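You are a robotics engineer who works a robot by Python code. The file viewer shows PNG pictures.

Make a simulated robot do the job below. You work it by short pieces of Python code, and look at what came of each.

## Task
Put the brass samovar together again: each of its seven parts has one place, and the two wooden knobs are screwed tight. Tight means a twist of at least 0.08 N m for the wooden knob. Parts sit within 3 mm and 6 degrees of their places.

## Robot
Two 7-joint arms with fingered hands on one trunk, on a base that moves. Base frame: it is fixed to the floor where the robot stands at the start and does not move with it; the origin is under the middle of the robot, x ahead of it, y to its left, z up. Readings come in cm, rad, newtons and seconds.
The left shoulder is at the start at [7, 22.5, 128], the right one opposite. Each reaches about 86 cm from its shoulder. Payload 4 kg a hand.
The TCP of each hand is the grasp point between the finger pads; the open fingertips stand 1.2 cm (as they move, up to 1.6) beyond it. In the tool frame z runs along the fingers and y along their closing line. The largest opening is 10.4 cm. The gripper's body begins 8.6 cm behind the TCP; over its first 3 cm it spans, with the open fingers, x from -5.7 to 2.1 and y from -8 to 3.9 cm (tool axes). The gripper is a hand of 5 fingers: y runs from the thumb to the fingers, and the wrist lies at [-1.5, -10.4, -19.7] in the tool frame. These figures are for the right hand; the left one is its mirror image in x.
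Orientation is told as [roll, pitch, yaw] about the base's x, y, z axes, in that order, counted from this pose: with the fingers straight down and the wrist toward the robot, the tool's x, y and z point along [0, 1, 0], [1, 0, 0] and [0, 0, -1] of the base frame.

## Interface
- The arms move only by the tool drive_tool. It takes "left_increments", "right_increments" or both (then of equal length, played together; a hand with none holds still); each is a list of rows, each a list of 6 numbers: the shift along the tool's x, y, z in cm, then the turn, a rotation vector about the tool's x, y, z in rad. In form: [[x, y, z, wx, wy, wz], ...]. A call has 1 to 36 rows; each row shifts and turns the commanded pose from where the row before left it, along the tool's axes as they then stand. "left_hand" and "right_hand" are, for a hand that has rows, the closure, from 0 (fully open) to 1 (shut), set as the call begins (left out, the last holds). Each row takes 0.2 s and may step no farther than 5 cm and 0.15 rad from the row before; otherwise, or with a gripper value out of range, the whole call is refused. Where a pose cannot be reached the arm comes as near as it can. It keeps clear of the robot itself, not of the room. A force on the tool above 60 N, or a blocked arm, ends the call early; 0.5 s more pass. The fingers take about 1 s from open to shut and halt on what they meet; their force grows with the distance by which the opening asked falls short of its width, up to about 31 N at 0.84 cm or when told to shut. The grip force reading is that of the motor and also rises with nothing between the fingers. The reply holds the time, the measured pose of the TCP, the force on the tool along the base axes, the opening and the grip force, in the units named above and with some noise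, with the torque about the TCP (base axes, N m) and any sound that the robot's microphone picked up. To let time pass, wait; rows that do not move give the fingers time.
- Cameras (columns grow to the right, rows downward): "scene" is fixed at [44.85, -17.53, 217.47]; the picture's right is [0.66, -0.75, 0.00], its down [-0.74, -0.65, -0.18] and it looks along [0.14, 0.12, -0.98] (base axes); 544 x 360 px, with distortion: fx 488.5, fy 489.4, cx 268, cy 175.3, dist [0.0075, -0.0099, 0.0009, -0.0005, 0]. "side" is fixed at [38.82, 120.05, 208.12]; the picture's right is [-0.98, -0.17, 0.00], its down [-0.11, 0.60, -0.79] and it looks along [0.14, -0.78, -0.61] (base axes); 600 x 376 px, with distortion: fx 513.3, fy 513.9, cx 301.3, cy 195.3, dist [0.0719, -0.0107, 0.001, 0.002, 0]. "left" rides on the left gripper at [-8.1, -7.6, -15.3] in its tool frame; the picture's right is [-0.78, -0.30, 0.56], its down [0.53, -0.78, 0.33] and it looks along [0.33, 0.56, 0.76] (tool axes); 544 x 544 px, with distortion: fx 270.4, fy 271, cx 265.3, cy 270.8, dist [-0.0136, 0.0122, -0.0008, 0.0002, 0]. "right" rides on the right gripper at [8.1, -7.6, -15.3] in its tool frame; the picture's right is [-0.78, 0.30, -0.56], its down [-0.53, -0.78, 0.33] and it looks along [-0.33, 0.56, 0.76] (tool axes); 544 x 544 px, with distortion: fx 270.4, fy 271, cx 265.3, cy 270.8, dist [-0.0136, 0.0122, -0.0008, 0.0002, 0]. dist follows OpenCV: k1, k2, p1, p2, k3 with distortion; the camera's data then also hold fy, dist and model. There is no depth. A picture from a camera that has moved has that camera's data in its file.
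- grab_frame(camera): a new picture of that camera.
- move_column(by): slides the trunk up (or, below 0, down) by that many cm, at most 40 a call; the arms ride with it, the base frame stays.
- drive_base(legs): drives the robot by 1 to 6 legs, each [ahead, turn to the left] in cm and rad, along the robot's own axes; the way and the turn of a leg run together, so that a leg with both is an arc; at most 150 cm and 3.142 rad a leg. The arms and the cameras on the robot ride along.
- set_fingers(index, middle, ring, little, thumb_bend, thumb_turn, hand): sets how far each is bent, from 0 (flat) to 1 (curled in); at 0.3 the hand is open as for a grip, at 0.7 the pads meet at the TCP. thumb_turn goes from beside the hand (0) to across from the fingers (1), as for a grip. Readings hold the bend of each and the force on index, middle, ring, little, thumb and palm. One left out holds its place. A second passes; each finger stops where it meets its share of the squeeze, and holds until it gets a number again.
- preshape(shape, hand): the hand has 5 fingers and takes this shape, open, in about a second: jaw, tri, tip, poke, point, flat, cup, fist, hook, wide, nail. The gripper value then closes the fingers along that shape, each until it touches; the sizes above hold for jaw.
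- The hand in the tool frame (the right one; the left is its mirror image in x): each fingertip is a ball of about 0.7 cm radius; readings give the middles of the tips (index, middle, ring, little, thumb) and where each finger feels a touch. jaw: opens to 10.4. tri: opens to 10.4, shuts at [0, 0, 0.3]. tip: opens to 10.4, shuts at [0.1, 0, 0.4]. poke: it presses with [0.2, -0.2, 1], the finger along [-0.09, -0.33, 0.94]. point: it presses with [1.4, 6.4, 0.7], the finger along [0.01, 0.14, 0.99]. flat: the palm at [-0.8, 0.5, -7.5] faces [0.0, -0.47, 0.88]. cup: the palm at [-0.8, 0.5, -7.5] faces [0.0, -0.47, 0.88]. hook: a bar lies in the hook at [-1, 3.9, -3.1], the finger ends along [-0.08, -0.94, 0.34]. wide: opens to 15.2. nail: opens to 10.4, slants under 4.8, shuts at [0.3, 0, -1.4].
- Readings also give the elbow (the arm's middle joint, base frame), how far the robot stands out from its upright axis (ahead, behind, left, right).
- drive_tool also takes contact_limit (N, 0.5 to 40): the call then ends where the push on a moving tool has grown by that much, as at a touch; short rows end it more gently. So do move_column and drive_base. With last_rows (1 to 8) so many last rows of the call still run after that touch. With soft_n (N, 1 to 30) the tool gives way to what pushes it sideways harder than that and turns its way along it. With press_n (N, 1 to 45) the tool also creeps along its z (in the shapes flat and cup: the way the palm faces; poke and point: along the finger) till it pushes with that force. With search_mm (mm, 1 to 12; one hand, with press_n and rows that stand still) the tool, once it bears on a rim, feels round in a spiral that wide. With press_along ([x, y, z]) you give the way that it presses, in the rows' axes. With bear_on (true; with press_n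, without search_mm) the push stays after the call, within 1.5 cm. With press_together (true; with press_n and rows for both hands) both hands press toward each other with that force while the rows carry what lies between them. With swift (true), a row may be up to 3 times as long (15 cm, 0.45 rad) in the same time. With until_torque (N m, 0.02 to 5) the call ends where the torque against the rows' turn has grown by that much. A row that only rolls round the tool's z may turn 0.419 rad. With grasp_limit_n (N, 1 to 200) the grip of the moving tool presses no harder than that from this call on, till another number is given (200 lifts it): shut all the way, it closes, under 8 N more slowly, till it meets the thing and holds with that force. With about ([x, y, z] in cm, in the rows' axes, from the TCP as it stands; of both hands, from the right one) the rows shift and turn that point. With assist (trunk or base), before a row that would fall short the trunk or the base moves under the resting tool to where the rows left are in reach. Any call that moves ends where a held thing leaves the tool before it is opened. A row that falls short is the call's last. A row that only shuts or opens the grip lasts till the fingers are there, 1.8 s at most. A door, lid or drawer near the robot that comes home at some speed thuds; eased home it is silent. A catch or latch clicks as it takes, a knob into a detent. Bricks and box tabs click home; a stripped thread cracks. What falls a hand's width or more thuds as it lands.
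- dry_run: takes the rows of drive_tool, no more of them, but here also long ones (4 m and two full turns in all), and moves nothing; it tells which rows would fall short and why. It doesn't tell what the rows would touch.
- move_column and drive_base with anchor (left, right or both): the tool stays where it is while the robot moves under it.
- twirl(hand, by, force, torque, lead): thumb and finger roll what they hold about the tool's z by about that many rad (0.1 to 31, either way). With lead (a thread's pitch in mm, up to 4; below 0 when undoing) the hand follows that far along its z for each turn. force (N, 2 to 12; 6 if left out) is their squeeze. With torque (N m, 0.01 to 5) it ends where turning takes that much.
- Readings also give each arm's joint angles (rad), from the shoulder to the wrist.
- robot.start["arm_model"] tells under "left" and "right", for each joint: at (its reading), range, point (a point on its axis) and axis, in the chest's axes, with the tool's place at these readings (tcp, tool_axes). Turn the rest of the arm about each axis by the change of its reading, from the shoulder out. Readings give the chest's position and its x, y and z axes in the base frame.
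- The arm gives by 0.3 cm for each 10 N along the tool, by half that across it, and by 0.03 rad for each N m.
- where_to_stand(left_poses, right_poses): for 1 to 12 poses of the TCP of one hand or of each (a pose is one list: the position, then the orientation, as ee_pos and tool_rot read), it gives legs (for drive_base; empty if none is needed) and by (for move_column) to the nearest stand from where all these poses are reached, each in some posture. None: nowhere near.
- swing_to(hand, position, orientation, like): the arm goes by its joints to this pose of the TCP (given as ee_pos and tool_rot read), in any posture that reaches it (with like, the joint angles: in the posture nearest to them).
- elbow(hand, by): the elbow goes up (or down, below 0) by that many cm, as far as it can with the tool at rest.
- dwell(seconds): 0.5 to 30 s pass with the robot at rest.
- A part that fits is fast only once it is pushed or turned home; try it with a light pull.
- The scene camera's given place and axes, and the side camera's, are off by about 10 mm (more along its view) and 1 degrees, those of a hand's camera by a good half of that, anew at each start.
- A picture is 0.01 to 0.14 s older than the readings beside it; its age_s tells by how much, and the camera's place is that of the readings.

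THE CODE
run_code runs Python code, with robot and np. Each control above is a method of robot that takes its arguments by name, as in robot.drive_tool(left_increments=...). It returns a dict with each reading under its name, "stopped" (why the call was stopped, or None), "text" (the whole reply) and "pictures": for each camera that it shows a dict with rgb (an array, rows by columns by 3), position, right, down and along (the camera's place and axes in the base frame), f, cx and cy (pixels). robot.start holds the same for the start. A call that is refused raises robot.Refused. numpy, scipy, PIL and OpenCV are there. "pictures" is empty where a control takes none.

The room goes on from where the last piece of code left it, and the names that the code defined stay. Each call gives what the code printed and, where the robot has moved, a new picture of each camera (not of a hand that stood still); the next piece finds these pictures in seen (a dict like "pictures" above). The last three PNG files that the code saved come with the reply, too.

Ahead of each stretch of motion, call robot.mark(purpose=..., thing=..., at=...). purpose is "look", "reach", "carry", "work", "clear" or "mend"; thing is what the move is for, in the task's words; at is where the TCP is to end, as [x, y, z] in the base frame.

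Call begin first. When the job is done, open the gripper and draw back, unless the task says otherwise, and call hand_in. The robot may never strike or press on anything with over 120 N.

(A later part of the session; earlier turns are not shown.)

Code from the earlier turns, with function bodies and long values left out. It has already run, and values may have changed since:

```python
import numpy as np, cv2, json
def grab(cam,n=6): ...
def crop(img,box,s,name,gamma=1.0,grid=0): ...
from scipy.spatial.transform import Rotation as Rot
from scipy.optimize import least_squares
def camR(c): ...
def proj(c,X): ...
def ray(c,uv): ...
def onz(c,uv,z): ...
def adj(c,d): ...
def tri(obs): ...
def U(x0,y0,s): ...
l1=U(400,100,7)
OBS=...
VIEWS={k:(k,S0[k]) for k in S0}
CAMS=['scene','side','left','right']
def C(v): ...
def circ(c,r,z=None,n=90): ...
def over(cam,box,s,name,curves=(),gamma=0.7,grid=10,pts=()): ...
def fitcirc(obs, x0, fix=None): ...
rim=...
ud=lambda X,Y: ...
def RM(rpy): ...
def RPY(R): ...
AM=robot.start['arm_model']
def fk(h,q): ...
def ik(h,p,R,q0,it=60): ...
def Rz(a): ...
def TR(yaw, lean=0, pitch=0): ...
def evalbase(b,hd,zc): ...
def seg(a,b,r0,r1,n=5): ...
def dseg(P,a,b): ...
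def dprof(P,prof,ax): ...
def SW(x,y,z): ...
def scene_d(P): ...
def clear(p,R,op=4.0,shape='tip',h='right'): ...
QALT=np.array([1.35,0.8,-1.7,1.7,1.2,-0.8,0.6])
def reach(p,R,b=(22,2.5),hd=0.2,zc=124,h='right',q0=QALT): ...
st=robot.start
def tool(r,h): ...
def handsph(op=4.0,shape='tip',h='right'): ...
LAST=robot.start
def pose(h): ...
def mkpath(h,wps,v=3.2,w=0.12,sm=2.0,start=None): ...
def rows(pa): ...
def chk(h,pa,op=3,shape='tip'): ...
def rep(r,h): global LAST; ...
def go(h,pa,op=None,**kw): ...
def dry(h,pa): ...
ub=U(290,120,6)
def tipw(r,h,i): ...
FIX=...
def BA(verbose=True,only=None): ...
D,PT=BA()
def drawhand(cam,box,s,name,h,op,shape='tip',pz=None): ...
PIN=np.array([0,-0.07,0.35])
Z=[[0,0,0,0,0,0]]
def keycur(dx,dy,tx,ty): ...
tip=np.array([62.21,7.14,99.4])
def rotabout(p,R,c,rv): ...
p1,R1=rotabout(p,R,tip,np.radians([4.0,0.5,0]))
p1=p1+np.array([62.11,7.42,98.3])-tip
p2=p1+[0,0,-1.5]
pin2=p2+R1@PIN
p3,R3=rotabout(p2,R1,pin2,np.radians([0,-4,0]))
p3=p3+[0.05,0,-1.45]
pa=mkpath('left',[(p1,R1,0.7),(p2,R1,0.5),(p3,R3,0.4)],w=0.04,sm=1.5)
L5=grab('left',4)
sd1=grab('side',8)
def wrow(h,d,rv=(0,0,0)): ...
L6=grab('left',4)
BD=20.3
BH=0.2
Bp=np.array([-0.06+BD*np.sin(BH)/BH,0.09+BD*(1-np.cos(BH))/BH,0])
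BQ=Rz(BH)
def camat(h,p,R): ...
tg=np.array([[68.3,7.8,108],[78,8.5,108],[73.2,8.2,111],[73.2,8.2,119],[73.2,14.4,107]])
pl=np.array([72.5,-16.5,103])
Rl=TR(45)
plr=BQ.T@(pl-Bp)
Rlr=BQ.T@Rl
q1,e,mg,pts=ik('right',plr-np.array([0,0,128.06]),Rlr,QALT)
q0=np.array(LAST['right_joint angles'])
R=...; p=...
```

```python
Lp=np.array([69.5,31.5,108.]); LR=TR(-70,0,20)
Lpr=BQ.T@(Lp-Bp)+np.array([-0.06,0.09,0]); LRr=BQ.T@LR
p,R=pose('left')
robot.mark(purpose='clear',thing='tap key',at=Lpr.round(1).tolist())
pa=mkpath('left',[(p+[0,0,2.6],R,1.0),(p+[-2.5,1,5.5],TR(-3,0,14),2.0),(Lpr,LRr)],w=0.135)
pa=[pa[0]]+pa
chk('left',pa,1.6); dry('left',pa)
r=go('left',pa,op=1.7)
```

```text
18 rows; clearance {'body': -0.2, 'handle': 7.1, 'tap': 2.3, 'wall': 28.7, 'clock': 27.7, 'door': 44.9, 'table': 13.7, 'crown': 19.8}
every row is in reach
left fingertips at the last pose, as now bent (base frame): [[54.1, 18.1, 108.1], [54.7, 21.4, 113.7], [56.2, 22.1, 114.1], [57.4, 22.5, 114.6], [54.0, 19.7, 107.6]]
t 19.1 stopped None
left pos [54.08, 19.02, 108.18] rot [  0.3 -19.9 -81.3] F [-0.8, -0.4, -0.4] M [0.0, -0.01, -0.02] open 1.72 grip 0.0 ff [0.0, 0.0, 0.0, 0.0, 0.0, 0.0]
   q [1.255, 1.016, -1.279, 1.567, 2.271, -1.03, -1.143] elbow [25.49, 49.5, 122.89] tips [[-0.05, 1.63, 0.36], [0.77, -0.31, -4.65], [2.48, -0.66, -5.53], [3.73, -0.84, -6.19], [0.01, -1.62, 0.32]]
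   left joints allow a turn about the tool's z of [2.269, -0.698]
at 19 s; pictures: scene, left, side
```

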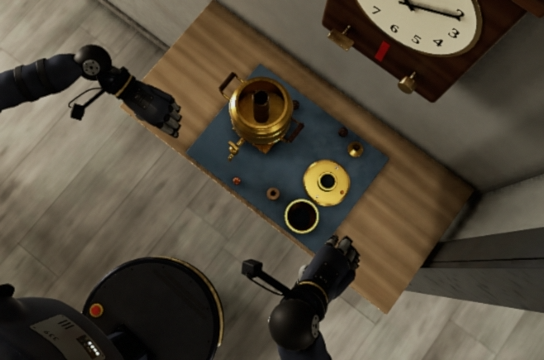

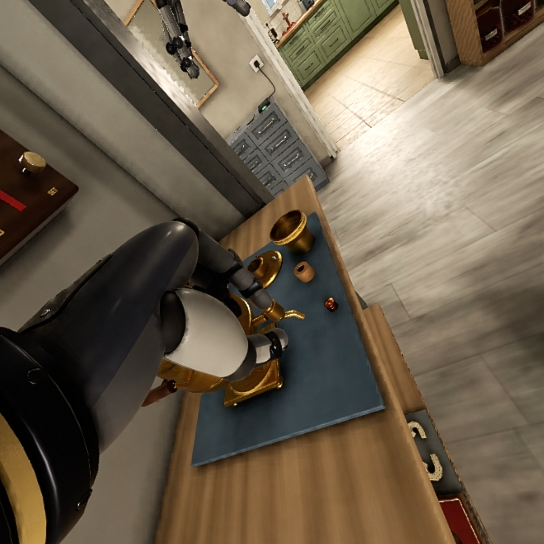

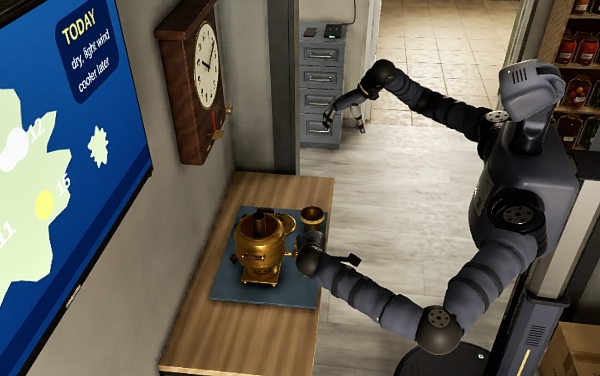

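```python
robot.mark(purpose='reach',thing='lid',at=[73.35,-15.3,89.35])
r=rep(robot.preshape(shape='tri',hand='right'),'right')
try:
    r=rep(robot.swing_to(hand='right',position=plr.round(2).tolist(),orientation=RPY(Rlr).round(4).tolist(),like=q1.round(3).tolist()),'right')
except robot.Refused as e:
    print('refused',e)
```

```text
t 20.0 stopped None
right pos [52.56, -24.87, 123.38] rot [-0.1  0.1 -0.1] F [0.1, 0.3, 0.9] M [0.0, 0.02, 0.0] open 10.22 grip 0.0 ff [0.0, 0.1, 0.0, 0.1, 0.1, 0.0]
   q [1.328, 0.883, -0.749, 1.983, -2.03, 1.822, -2.327] elbow [28.77, -47.05, 124.42] tips [[0.85, 5.81, 0.33], [-0.84, 5.88, 0.43], [-2.51, -0.7, -5.22], [-3.72, -0.92, -5.76], [0.05, -5.89, 0.15]]
t 25.0 stopped None
right pos [47.74, -28.65, 102.9] rot [-0.2  0.1 33.5] F [1.1, -0.2, 0.0] M [-0.01, 0.01, -0.02] open 10.22 grip 0.0 ff [0.0, 0.0, 0.1, 0.0, 0.0, 0.0]
   q [1.054, 1.358, -1.178, 2.089, 1.319, -0.885, 0.166] elbow [14.9, -54.36, 124.45] tips [[0.85, 5.81, 0.33], [-0.84, 5.88, 0.43], [-2.56, -0.7, -5.59], [-3.6, -0.92, -6.18], [-0.01, -6.01, 0.17]]
at 25 s; pictures: scene, right, side
```

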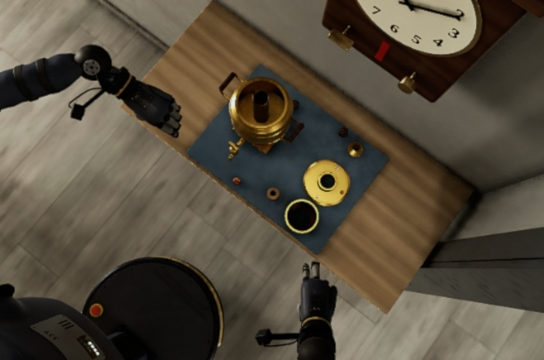

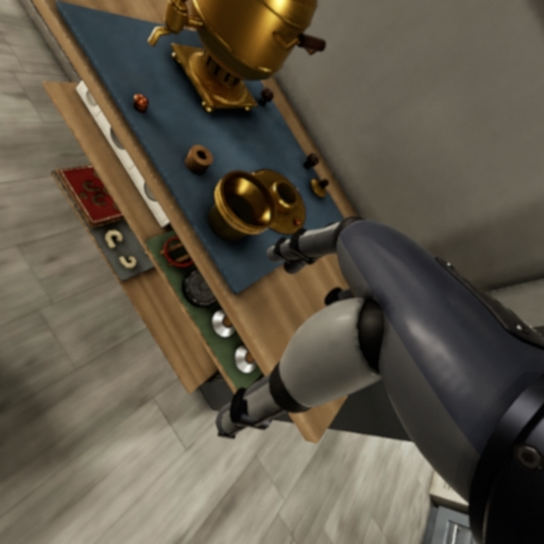

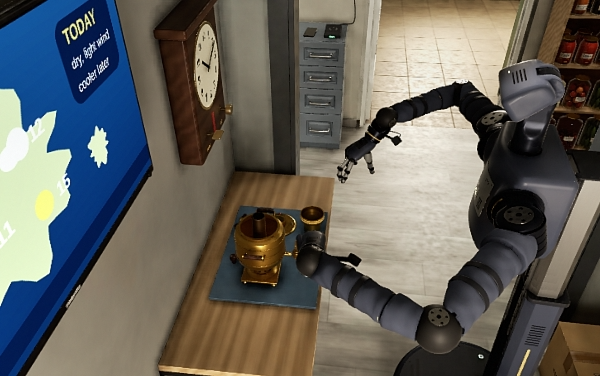

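```python
R1=grab('right',6); VIEWS['R1']=('right',R1); stR1=LAST
robot.mark(purpose='reach',thing='lid',at=[73.35,-15.3,89.35])
r=rep(robot.drive_base(legs=[[BD,BH]],contact_limit=None) if False else robot.drive_base(legs=[[BD,BH]]),['right','left'])
print(r['robot x, y, heading'],r['chest position'],r['stands out'])
R2=grab('right',6); VIEWS['R2']=('right',R2); L7=grab('left',6); VIEWS['L7']=('left',L7); stR2=LAST
keys=['mFL','mNL','mFR','mNR','studF','studN','pin','lid','knobA','capk','venttop','spout','knobB','chim','crown','baseNR']
over(C('R1'),(40,0,350,310),3.3,'a.png',pts=[PT[k] for k in keys],grid=20)
over(C('R2'),(0,100,340,480),3,'b.png',pts=[PT[k] for k in keys],grid=20)
over(C('L7'),(170,60,480,340),3.5,'c.png',pts=[PT[k] for k in keys],grid=20);
```

```text
t 27.2 stopped None
right pos [72.6, -16.86, 102.97] rot [-0.2 -0.1 44.9] F [0.6, -0.3, 0.2] M [0.01, -0.04, 0.01] open 10.22 grip 0.0 ff [0.0, 0.0, 0.0, 0.1, 0.0, 0.0]
   q [1.054, 1.358, -1.178, 2.087, 1.319, -0.885, 0.164] elbow [45.89, -48.03, 124.46] tips [[0.85, 5.81, 0.33], [-0.84, 5.88, 0.43], [-2.56, -0.7, -5.59], [-3.6, -0.92, -6.18], [-0.01, -6.01, 0.17]]
left pos [69.57, 31.26, 108.08] rot [  0.  -19.9 -70. ] F [0.1, -1.1, -0.1] M [-0.01, -0.02, 0.03] open 1.72 grip 0.1 ff [0.0, 0.1, 0.0, 0.0, 0.0, 0.0]
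   q [1.281, 1.016, -1.314, 1.564, 2.29, -1.023, -1.148] elbow [35.3, 55.63, 123.06] tips [[-0.05, 1.63, 0.36], [0.77, -0.31, -4.65], [2.48, -0.66, -5.53], [3.73, -0.84, -6.19], [0.01, -1.62, 0.32]]
[19.85, 2.21, 0.195] [20.14, 2.0, 128.28] [60.2, 27.0, 56.6, 61.5]
at 27 s; pictures: scene, right, left, side, a.png, b.png, c.png
```

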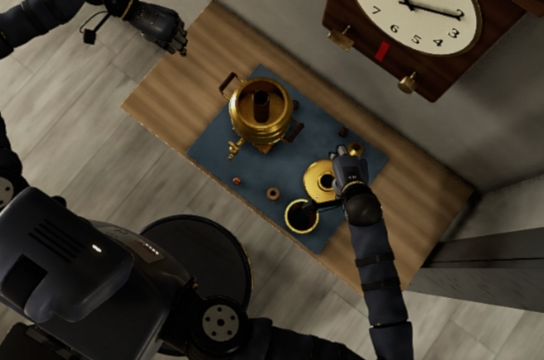

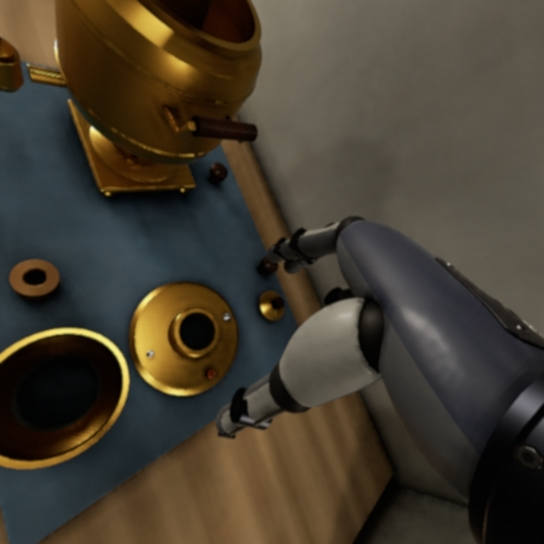

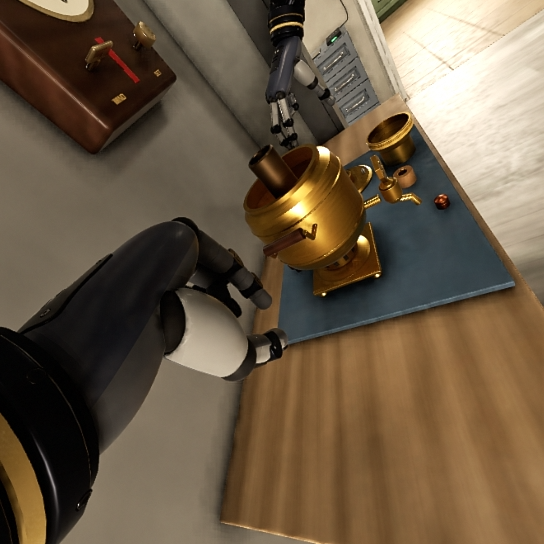

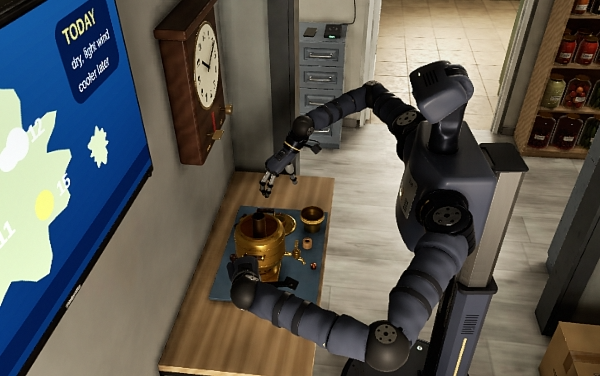

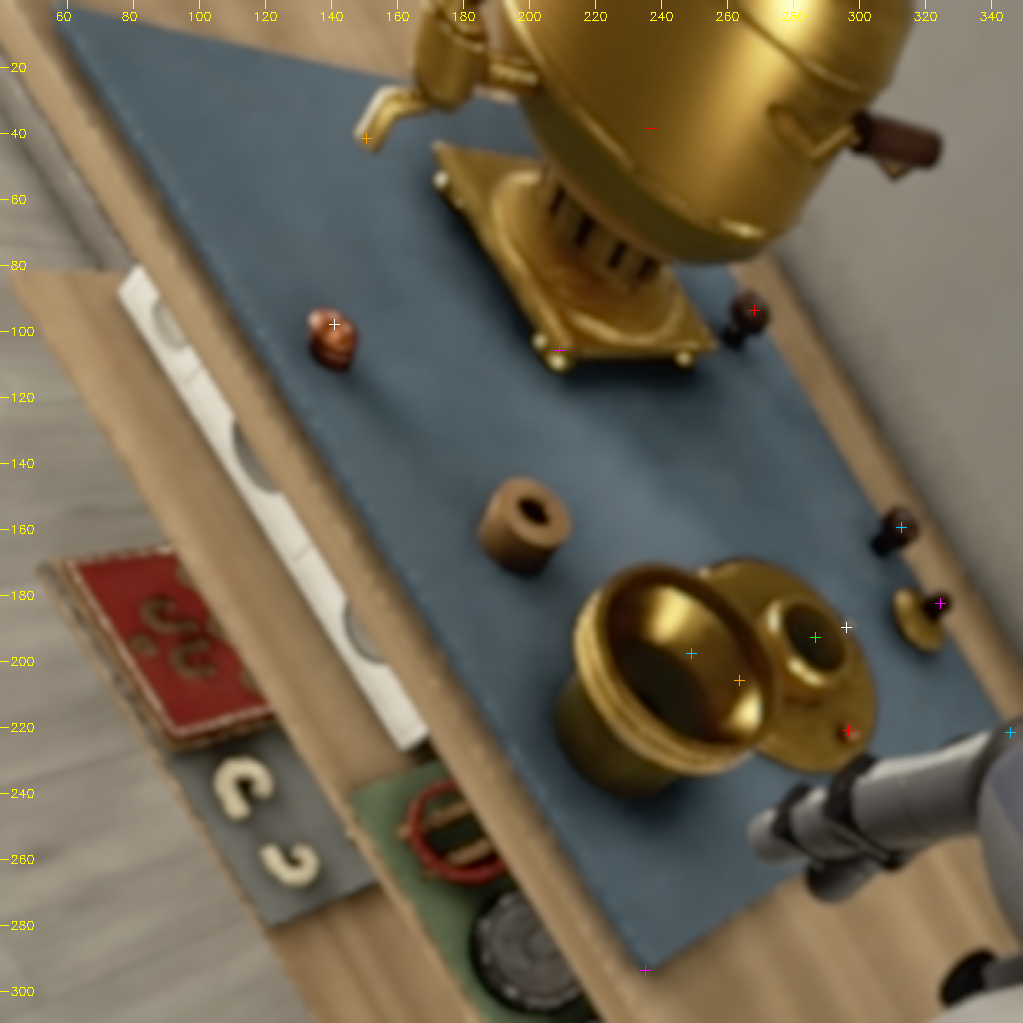

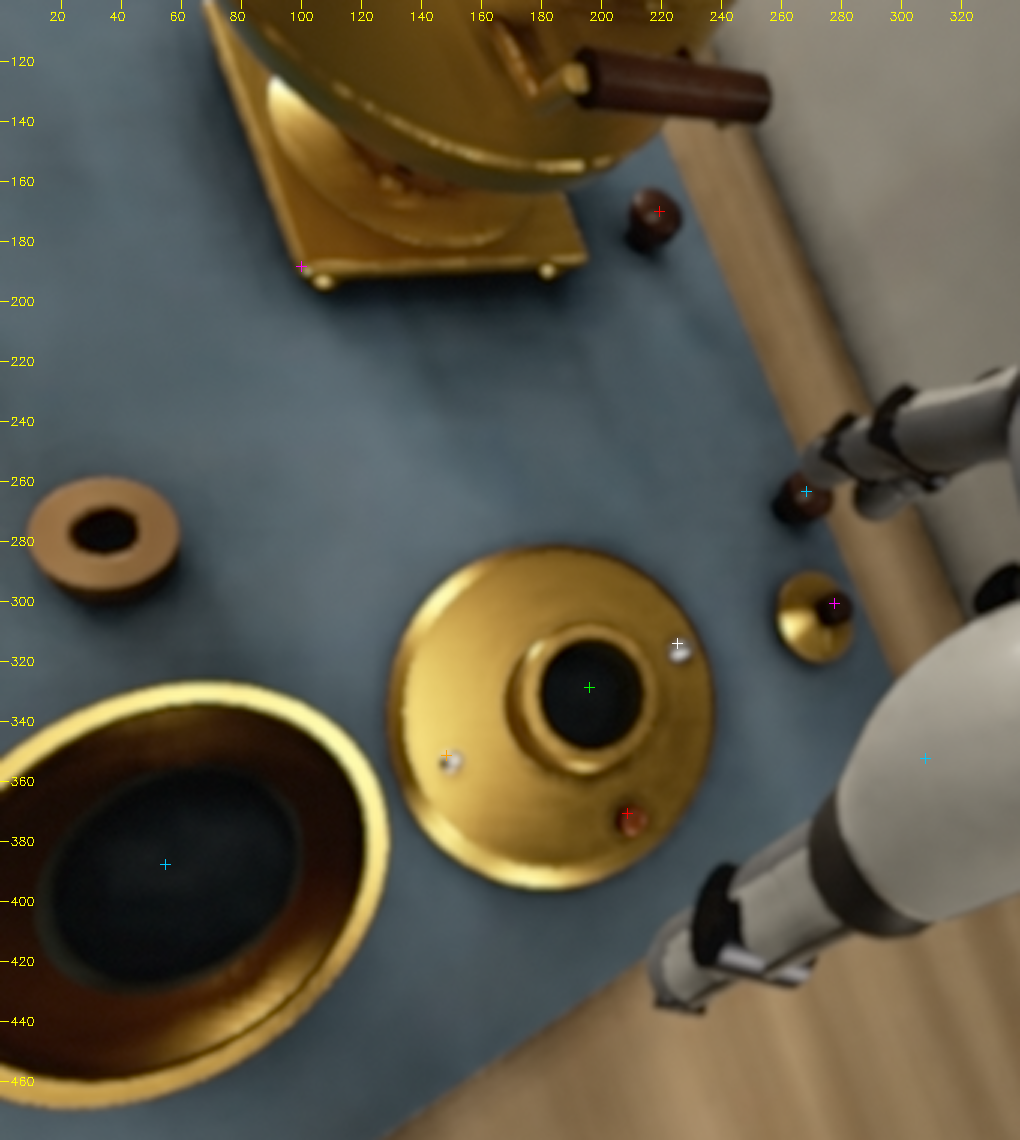

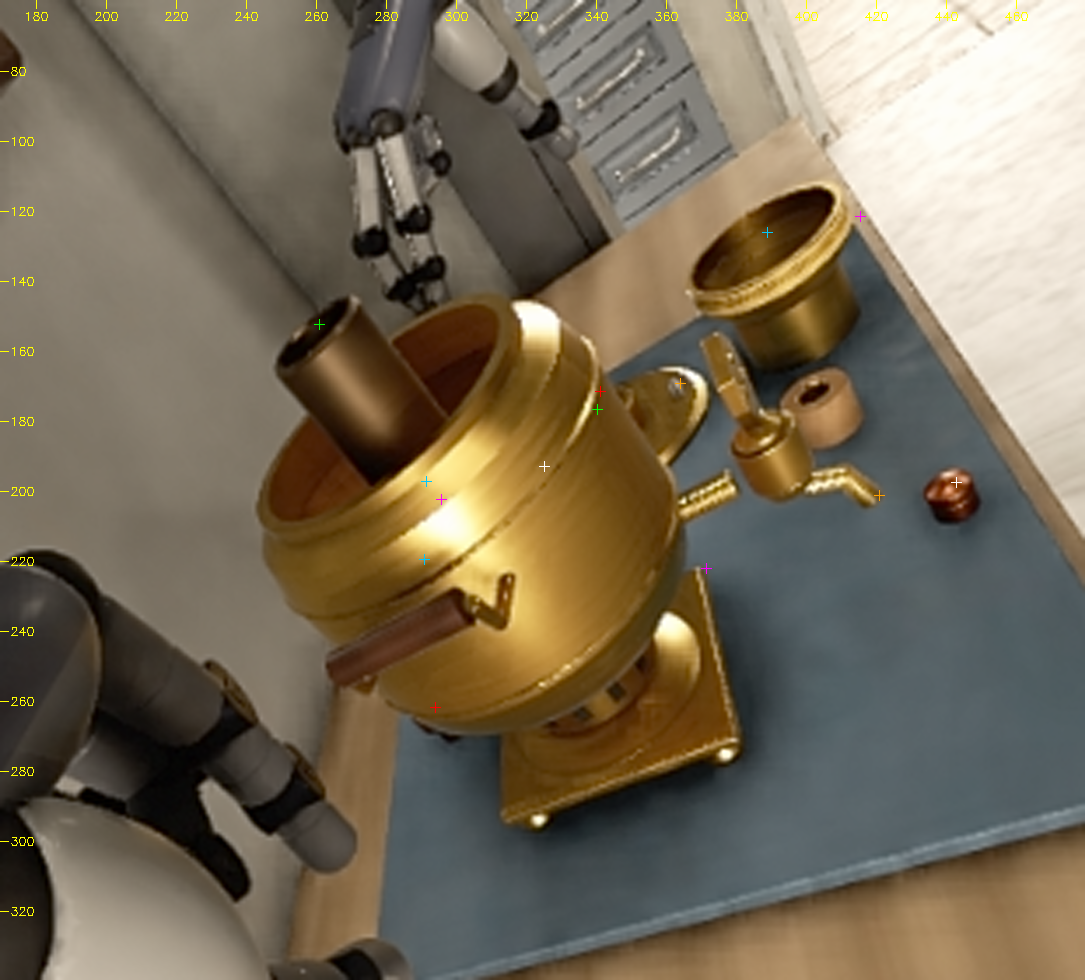

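```python
over(C('R2'),(120,270,295,405),6,'a.png',gamma=0.75)
over(C('R2'),(85,150,285,290),5,'b.png',gamma=0.6)
over(C('L7'),(240,135,340,220),10,'c.png',gamma=0.6);
```

```text
at 27 s; pictures: a.png, b.png, c.png
```

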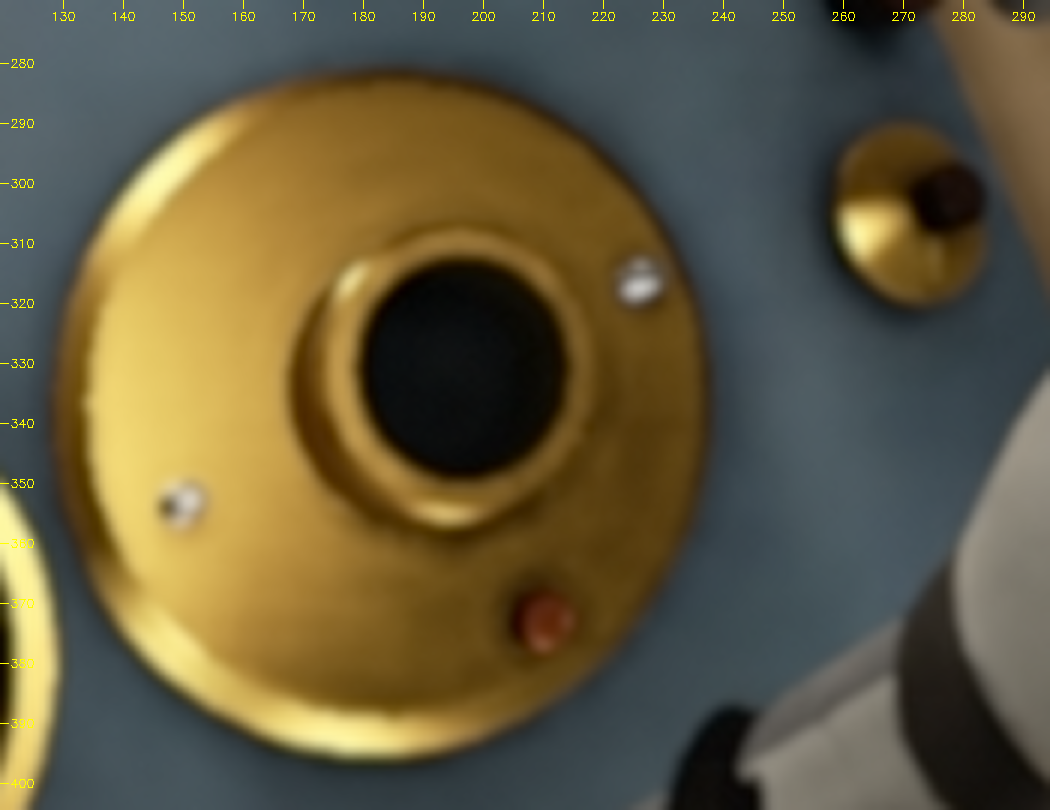

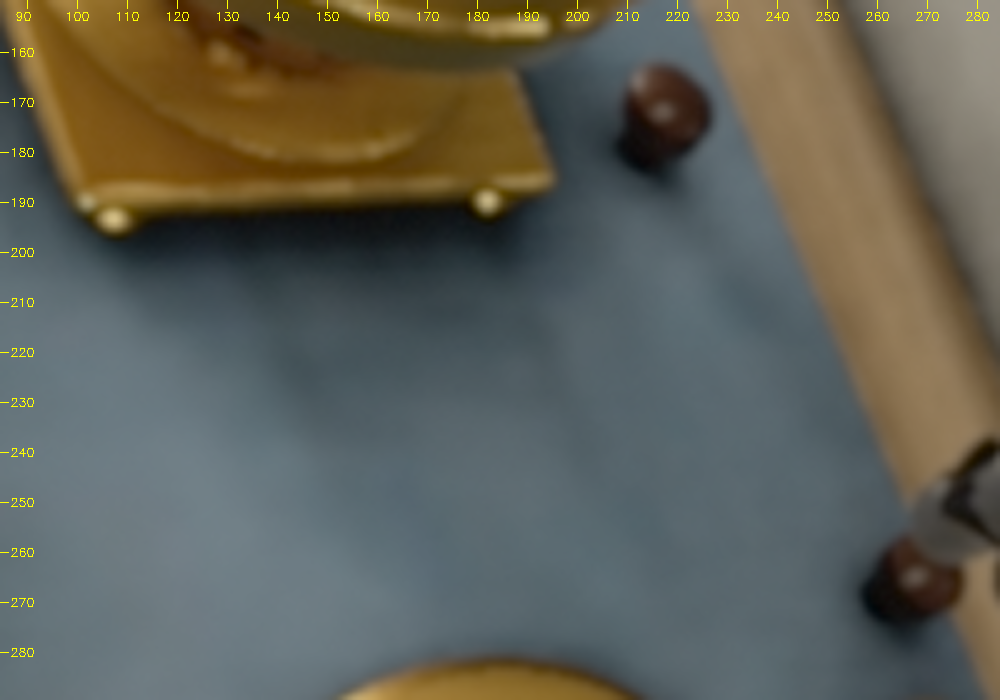

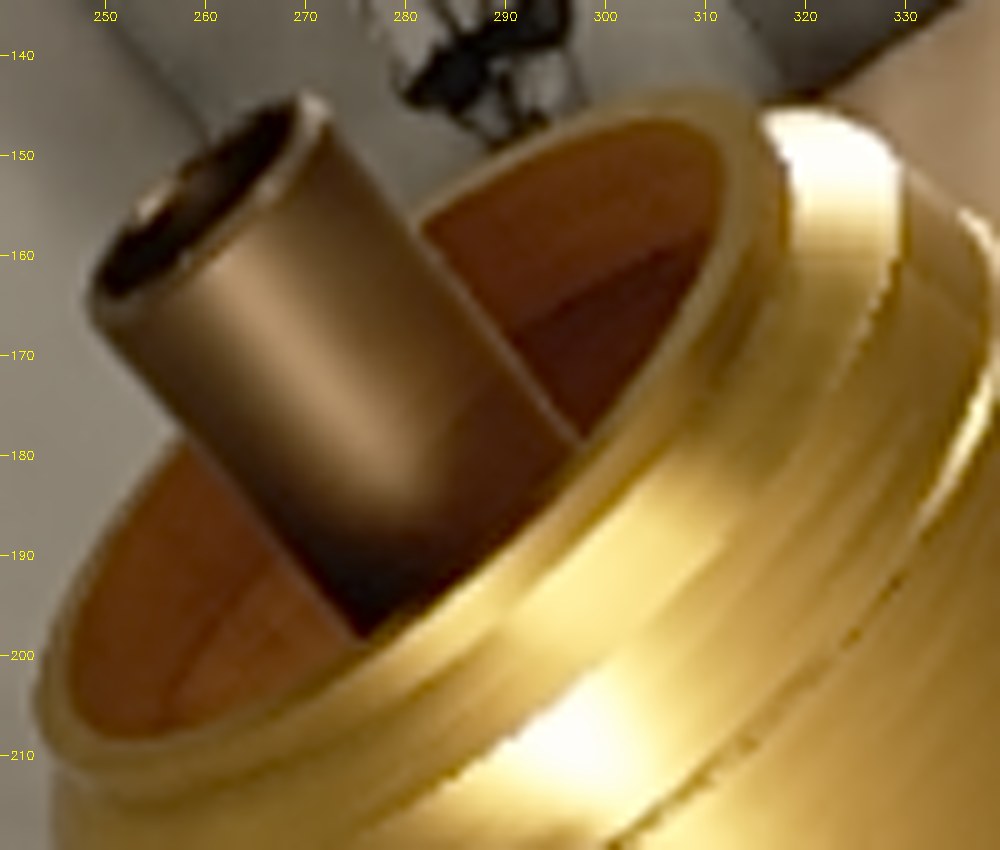

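```python
from scipy.ndimage import map_coordinates
from scipy.sparse import lil_matrix
a6=U(120,270,6); b5=U(85,150,5); c10=U(240,135,10); q1_=U(40,0,3.3); q2_=U(0,100,3); q7=U(170,60,3.5)
OBS['studF']+=[('R2',a6(639,281))]; OBS['studN']+=[('R2',a6(183,503)),('L7',q7(677,387))]
OBS['pin']+=[('R2',a6(545,622)),('R1',q1_(849,735))]; OBS['lid']+=[('R2',a6(465,369)),('R1',q1_(815,640))]
OBS['capk']+=[('R2',a6(949,198)),('R1',q1_(936,605))]; OBS['cap']+=[('R2',a6(910,215))]
OBS['knobB']+=[('R2',b5(667,110)),('R1',q1_(749,311))]; OBS['knobA']+=[('R2',b5(920,577)),('R1',q1_(900,526))]
OBS['baseNR']+=[('R2',b5(86,194)),('L7',q7(700,567))]; OBS['mNR']+=[('R1',q1_(646,966))]
OBS['chim']+=[('L7',c10(206,200))]; OBS['spout']+=[('L7',q7(871,498)),('R1',q1_(366,141))]
OBS['venttop']+=[('L7',q7(949,482)),('R1',q1_(327,322))]
OBS['tap']+=[('L4',U(235,270,7)(578,521))]
OBS['stand']=[('R2',q2_(104,531)),('R1',q1_(534,511)),('L7',q7(814,391)),('L4',(501.5,315.5))]
OBS['stand']=OBS['stand'][:3]
PRE={'left','right','L1','L2','L3','L4','R1'}
NV={}
def shiftcam(c,t,rv,about=None):
    q=dict(c); Q=Rot.from_rotvec(rv).as_matrix(); o=c['position'] if about is None else about
    q['position']=o+Q@(c['position']-o)+t
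    for k in('right','down','along'): q[k]=Q@c[k]
    return q
BS=np.zeros(3)
def mkcam(v,Dd,nv,bs):
    k,c=VIEWS[v]; c=adj(c,Dd[k])
    if v in nv: c=shiftcam(c,nv[v][:3],nv[v][3:])
    if v in PRE: c=shiftcam(c,np.r_[bs[:2],0],[0,0,bs[2]],np.array([20.,0,0]))
    return c
def C(v): return mkcam(v,D,NV,BS)
FIXT=[('left',st,0,(250.9,253.5),1.5),('right',st,0,(277.5,254.8),1.0),('right',st,4,(227.3,420),1.5)]
FIXL=[(v,x,uv,sg) for v,x,uv,sg in FIX]
def BA(verbose=True,only=None):
    names=list(OBS); used=sorted({v for n in names for v,_ in OBS[n]}); hv=[v for v in used if VIEWS[v][0] in('left','right')]
    X0=np.array([PT[n] if n in PT else tri([(C(v),uv) for v,uv in OBS[n]]) for n in names])
    byv={v:([i for i,n in enumerate(names) for vv,_ in OBS[n] if vv==v],np.array([uv for n in names for vv,uv in OBS[n] if vv==v])) for v in used}
    def un(p): return {c:p[6*i:6*i+6] for i,c in enumerate(CAMS)},p[24:27],{v:p[27+6*i:33+6*i] for i,v in enumerate(hv)},p[27+6*len(hv):].reshape(-1,3)
    def res(p):
        Dd,bs,nv,X=un(p); out=[]
        for v in used: out.append(((proj(mkcam(v,Dd,nv,bs),X[byv[v][0]])-byv[v][1])/0.5).ravel())
        for v,x,uv,sg in FIXL: out.append((proj(adj(VIEWS[v][1],Dd[VIEWS[v][0]]),x)[0]-uv)/sg)
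        for c in CAMS:
            sp,sr=(0.7,0.012) if c in('scene','side') else (0.35,0.007)
            out+=[Dd[c][:3]/np.array([sp,sp,sp*1.5]),Dd[c][3:]/sr]
        for v in hv: out+=[nv[v][:3]/0.07,nv[v][3:]/0.002]
        out.append(bs/np.array([0.2,0.2,0.003]))
        m=np.array([X[names.index(k)][2] for k in('mFL','mNL','mFR','mNR')]); out.append((m-m.mean())/0.05)
        return np.concatenate(out)
    p0=np.r_[np.concatenate([D[c] for c in CAMS]),BS,np.concatenate([NV.get(v,np.zeros(6)) for v in hv]),X0.ravel()]
    s=least_squares(res,p0,loss='soft_l1',x_scale='jac',max_nfev=25)
    Dn,bs,nv,X=un(s.x); Pn=dict(zip(names,X))
    if verbose:
        for c in CAMS: print(c,np.round(Dn[c],4))
        print('bs',bs.round(4),{v:nv[v].round(3).tolist() for v in hv})
        for n in names:
            if only and n not in only: continue
            print(n,np.round(Pn[n],2),[ (v,np.round(proj(mkcam(v,Dn,nv,bs),Pn[n])[0]-uv,1).tolist()) for v,uv in OBS[n]])
        print('fix',[(v,np.round(proj(adj(VIEWS[v][1],Dn[VIEWS[v][0]]),x)[0]-uv,1).tolist()) for v,x,uv,sg in FIXL])
    return Dn,Pn,nv,bs
D,PT,NV,BS=BA()
print('rim',fitcirc([(C('L7'),[c10(*p) for p in[(68,690),(80,728),(120,740),(250,708),(365,645),(585,440),(690,290),(725,180),(690,122),(600,133),(430,228),(185,460),(100,590)]]),(C('scene'),rim[0][1]),(C('left'),rim[1][1])],[73.2,8.2,107,5.5]))
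print('lid outer',fitcirc([(C('R2'),[a6(*p) for p in[(53,410),(100,235),(200,115),(390,68),(590,150),(712,370),(660,595),(520,730),(370,762),(200,708),(95,580)]]),(C('L1'),[ub(*p) for p in[(228,790),(290,620),(500,460),(700,422),(850,470),(927,610),(290,935),(400,975)]]),(C('left'),[l1(*p) for p in[(368,515),(440,375),(600,280),(790,250),(950,290),(420,640),(630,703),(850,660)]])],[73.3,-15.3,87.5,6.2]))
print('lid hole',fitcirc([(C('R2'),[a6(*p) for p in[(360,370),(390,290),(465,258),(540,290),(570,370),(540,448),(465,481),(390,450)]]),(C('L1'),[ub(*p) for p in[(372,650),(430,693),(540,650),(597,560),(540,513),(430,555)]])],[73.3,-15.3,89.7,1.9]))
```

```text
scene [ 0.8641  0.1283  0.1896  0.0044  0.0059 -0.0064]
side [-0.383  -0.2126  1.1351 -0.0028 -0.0097 -0.0018]
left [-0.0313  0.2644 -0.5985 -0.0018  0.0027  0.0147]
right [ 1.423e-01  5.120e-02  7.055e-01 -4.000e-04  2.000e-04 -5.600e-03]
bs [ 0.1061 -0.0409 -0.0022] {'L1': [0.066, -0.023, 0.007, 0.0, 0.002, 0.0], 'L4': [0.013, -0.004, 0.004, -0.0, -0.0, -0.0], 'L7': [-0.024, 0.007, 0.028, -0.001, 0.0, -0.001], 'R1': [-0.018, -0.001, -0.004, -0.0, 0.0, -0.0], 'R2': [0.005, 0.006, -0.002, 0.0, -0.001, 0.0], 'left': [-0.005, 0.026, -0.026, 0.0, -0.001, -0.0], 'right': [-0.03, -0.003, -0.006, 0.0, 0.001, -0.0]}
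mFL [87.23 20.81 86.97] [('scene', [-0.2, -0.4]), ('left', [0.8, 0.5]), ('side', [-0.5, -0.5])]
mNL [54.26 18.62 86.96] [('scene', [-0.6, -0.2]), ('left', [-0.2, -0.7]), ('side', [0.1, -0.6]), ('L1', [0.1, 0.2])]
mFR [ 89.94 -23.9   86.97] [('scene', [-0.4, 0.1]), ('left', [-0.3, -0.5]), ('right', [0.3, 0.4]), ('side', [0.0, 0.2]), ('L1', [-0.0, 0.1])]
mNR [ 57.19 -26.04  86.98] [('right', [-0.3, -0.5]), ('side', [-0.1, 0.0]), ('R1', [-0.0, 0.5])]
studF [ 78.15 -14.9   88.29] [('scene', [-0.1, -0.2]), ('left', [0.3, -0.1]), ('right', [-0.4, -0.5]), ('L1', [0.7, 0.0]), ('R2', [0.1, -0.3])]
studN [ 68.76 -16.1   88.22] [('scene', [0.2, -0.3]), ('left', [-0.2, 0.0]), ('right', [0.2, 0.1]), ('R2', [-0.3, 0.1]), ('L7', [-0.2, -0.1])]
pin [ 74.13 -20.29  88.2 ] [('scene', [0.3, -0.1]), ('left', [-0.1, 0.0]), ('right', [0.0, -0.1]), ('L1', [0.5, -0.3]), ('R2', [-0.2, -0.0]), ('R1', [-0.4, -0.7])]
lid [ 73.5  -15.53  89.71] [('scene', [0.3, 0.1]), ('left', [-0.1, -0.1]), ('right', [0.1, 0.5]), ('L1', [-0.0, 0.0]), ('R2', [0.1, -0.0]), ('R1', [-0.2, -0.3])]
knobA [86.67 -9.92 89.18] [('scene', [0.3, 0.3]), ('left', [0.3, -0.2]), ('right', [-0.1, -0.2]), ('L1', [-0.4, 0.6]), ('R2', [0.3, -0.1]), ('R1', [-0.0, 0.4])]
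capk [ 85.66 -15.37  89.49] [('scene', [0.0, 0.5]), ('left', [0.0, 0.1]), ('right', [0.1, 0.3]), ('L1', [-0.1, 0.9]), ('R2', [0.4, -0.1]), ('R1', [0.7, -0.0])]
cap [ 85.53 -15.38  87.97] [('scene', [0.1, -0.1]), ('left', [-0.1, -0.3]), ('right', [0.1, 0.1]), ('R2', [-0.3, -0.0])]
vent [57.63  2.79 88.18] [('scene', [0.3, 0.1]), ('left', [-0.1, 0.1]), ('side', [0.2, -0.1])]
tap [62.27  7.26 97.85] [('scene', [0.0, -0.2]), ('left', [0.1, 0.1]), ('side', [0.0, -0.0]), ('L4', [-0.0, -0.1])]
chim [ 73.41   8.01 110.81] [('scene', [0.1, 0.1]), ('left', [0.0, 0.1]), ('side', [-0.1, 0.3]), ('L7', [-0.2, -0.1])]
baseNR [68.29  1.96 88.84] [('scene', [0.2, -0.5]), ('left', [-0.1, -0.5]), ('right', [-0.3, -0.4]), ('R2', [-0.5, 0.8]), ('L7', [-0.1, 0.0])]
crown [ 61.34 -16.39  93.69] [('scene', [-0.3, -0.3]), ('right', [0.2, 0.1]), ('side', [0.1, 0.0])]
knobB [83.71  5.03 89.16] [('scene', [-0.7, 0.3]), ('side', [0.2, 0.3]), ('R2', [0.4, -0.1]), ('R1', [0.1, 0.1])]
keytop [61.6  -6.83 93.97] [('scene', [-0.2, 0.1]), ('left', [-0.1, 0.5]), ('right', [0.0, 0.5]), ('L1', [-0.1, -0.5])]
kNa [61.31 -6.82 93.93] [('left', [0.1, 0.3]), ('L1', [-0.0, -0.2])]
kNl [61.18 -5.5  92.84] [('left', [-0.1, -0.3]), ('L1', [0.0, 0.2])]
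kNr [61.26 -8.21 92.85] [('left', [0.1, 0.4]), ('L1', [-0.0, -0.2])]
kFa [61.8  -6.85 94.04] [('left', [0.0, 0.1]), ('L1', [-0.0, -0.0])]
venttop [57.57  2.83 88.55] [('left', [0.3, 0.9]), ('L1', [-0.8, -0.0]), ('scene', [0.1, 0.2]), ('L7', [0.1, 0.2]), ('R1', [1.5, 0.3])]
spout [60.02  7.07 92.85] [('scene', [0.3, 0.5]), ('left', [-0.1, -0.5]), ('side', [-0.1, 0.1]), ('L1', [0.2, -0.1]), ('L7', [0.2, 0.0]), ('R1', [-0.2, -0.4])]
stand [61.42 -6.9  89.46] [('R2', [0.2, -0.0]), ('R1', [-0.3, -0.0]), ('L7', [0.1, -0.2])]
fix [('left', [-0.3, -1.3]), ('L1', [0.5, 0.6]), ('L1', [-0.5, 1.5]), ('right', [0.1, 0.1]), ('right', [0.7, -0.9])]
rim (array([ 73.57395277,   7.97450468, 106.9563497 ,   5.48520106]), np.float64(0.12164584642071084))
lid outer (array([ 73.51903388, -15.4863539 ,  87.29200903,   6.37019995]), np.float64(0.10476406594230585))
lid hole (array([ 73.55607323, -15.50559643,  89.73248098,   1.96712571]), np.float64(0.050187326334758614))
at 27 s; pictures: none, as the robot has not moved
```

```python
LC=np.array([73.51,-15.52,89.72]); AX=np.array([73.45,8.0])
cur=[circ(LC,1.95),circ(LC,2.5,89.6),circ(LC,2.5,88.0),circ(LC,5.85,87.65),circ(LC,6.35,87.2)]
over(C('R2'),(120,270,250,405),7,'a.png',cur,gamma=0.75)
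over(C('L1'),(320,180,450,290),8,'b.png',cur+[np.array([[78.15,-14.9,z] for z in(87.7,88,88.3,88.6,88.9)]+[[74.13,-20.29,z] for z in(87.7,88,88.3,88.6,88.9)])],gamma=0.6)
Rl=TR(48)
g=np.array([73.51,-15.52,89.4])
pa=mkpath('right',[(g+[0,0,4],Rl,2.6),(g,Rl,1.3)]); chk('right',pa,7.5,'tri')
pb=mkpath('right',[(g+[0,0,6],Rl),([73.5,-13,110],Rl),([73.5,-5,116],Rl),([73.45,8,115],Rl),([73.45,8,109.5],Rl)],start=pa[-1]); chk('right',pb,5,'tri'); dry('right',pa+pb[1:])
```

```text
9 rows; clearance {'body': 10.9, 'handle': 8.0, 'tap': 19.5, 'wall': 16.3, 'clock': 17.3, 'door': 16.9, 'table': 1.7, 'crown': 4.1}
18 rows; clearance {'body': 0.5, 'handle': 6.3, 'tap': 13.0, 'wall': 14.8, 'clock': 8.2, 'door': 17.7, 'table': 1.7, 'crown': 4.5}
every row is in reach
right fingertips at the last pose, as now bent (base frame): [[76.7, 13.0, 109.2], [78.1, 11.9, 109.1], [74.9, 5.9, 115.0], [75.5, 5.0, 115.7], [69.5, 3.6, 109.3]]
at 27 s; pictures: scene, side, a.png, b.png
```

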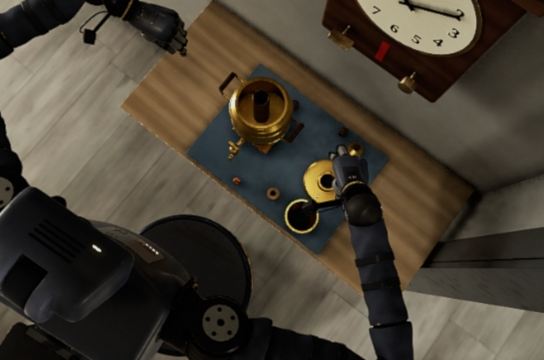

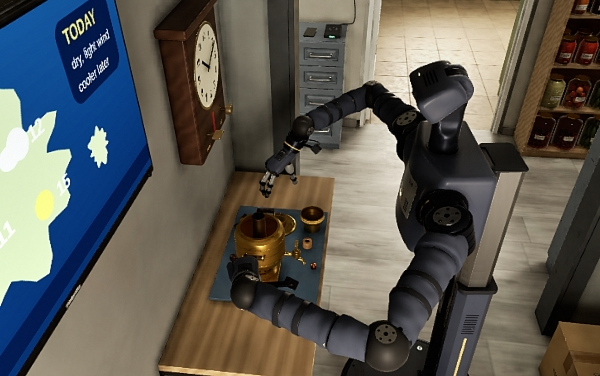

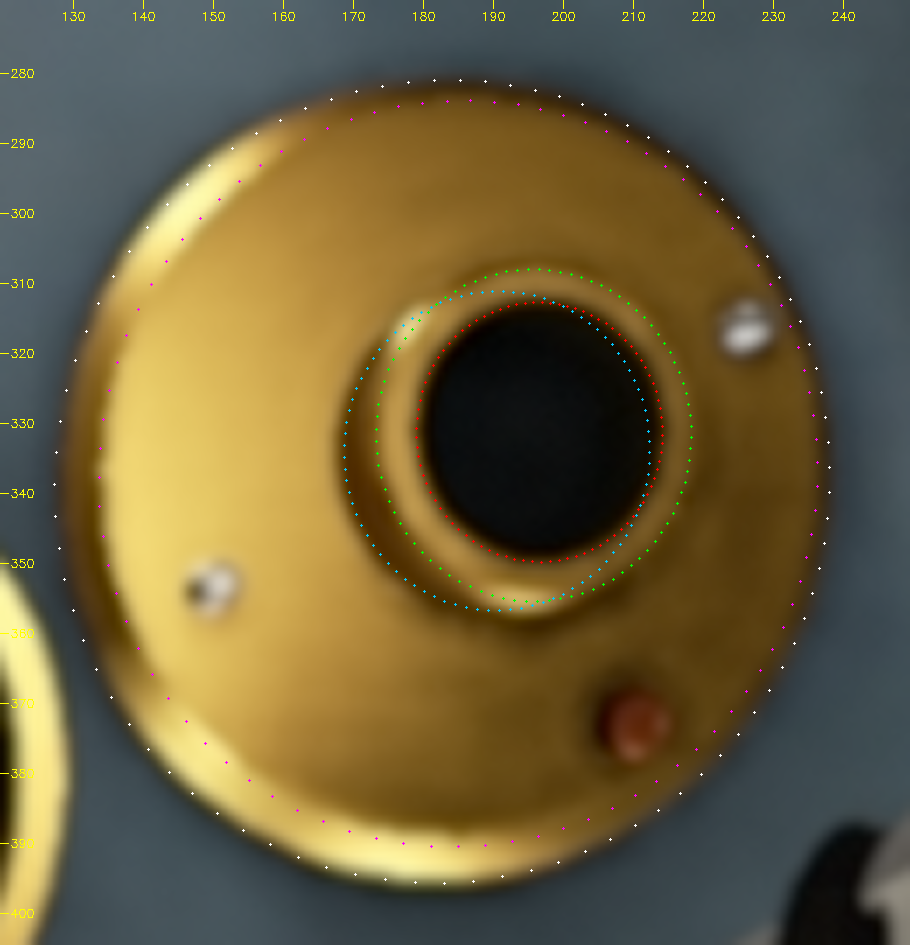

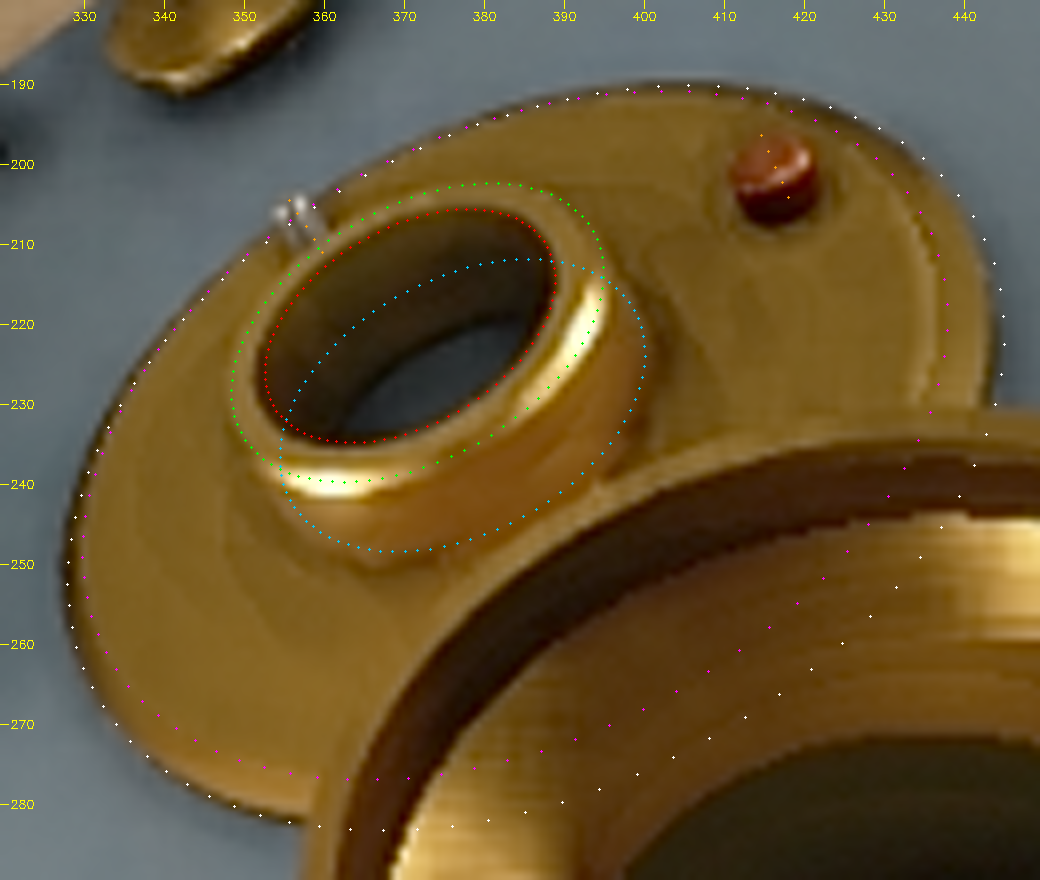

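```python
g=np.array([73.51,-15.52,89.22])+Rl@np.array([0,0.04,0])
robot.mark(purpose='reach',thing='lid',at=g.round(1).tolist())
pa=mkpath('right',[(g+[0,0,4],Rl,2.8),(g,Rl,1.3)])
r=go('right',pa,op=7.2)
R3=grab('right',4); VIEWS['R3']=('right',R3)
pw=[tipw(LAST,'right',i) for i in(0,1,4)]; print(np.round(pw,2))
over(C('R3'),(140,220,380,440),4.5,'a.png',cur,gamma=0.75,pts=pw);
```

```text
t 29.3 stopped None
right pos [73.53, -15.29, 89.37] rot [ 0.   0.2 47.7] F [-0.7, 0.3, -0.8] M [0.03, 0.0, 0.01] open 6.93 grip 0.1 ff [0.0, 0.0, 0.1, 0.0, 0.0, 0.0]
   q [0.831, 1.187, -1.285, 1.871, 1.117, -0.627, 0.112] elbow [48.15, -45.8, 119.15] tips [[0.9, 4.33, 0.42], [-0.94, 4.25, 0.39], [-2.56, -0.7, -5.59], [-3.65, -0.89, -6.16], [0.01, -4.3, 0.29]]
   right joints allow a turn about the tool's z of [2.793, -3.142]
[[ 75.78 -11.48  88.93]
 [ 77.09 -12.78  88.96]
 [ 70.63 -18.46  89.1 ]]
at 29 s; pictures: scene, right, side, a.png
```

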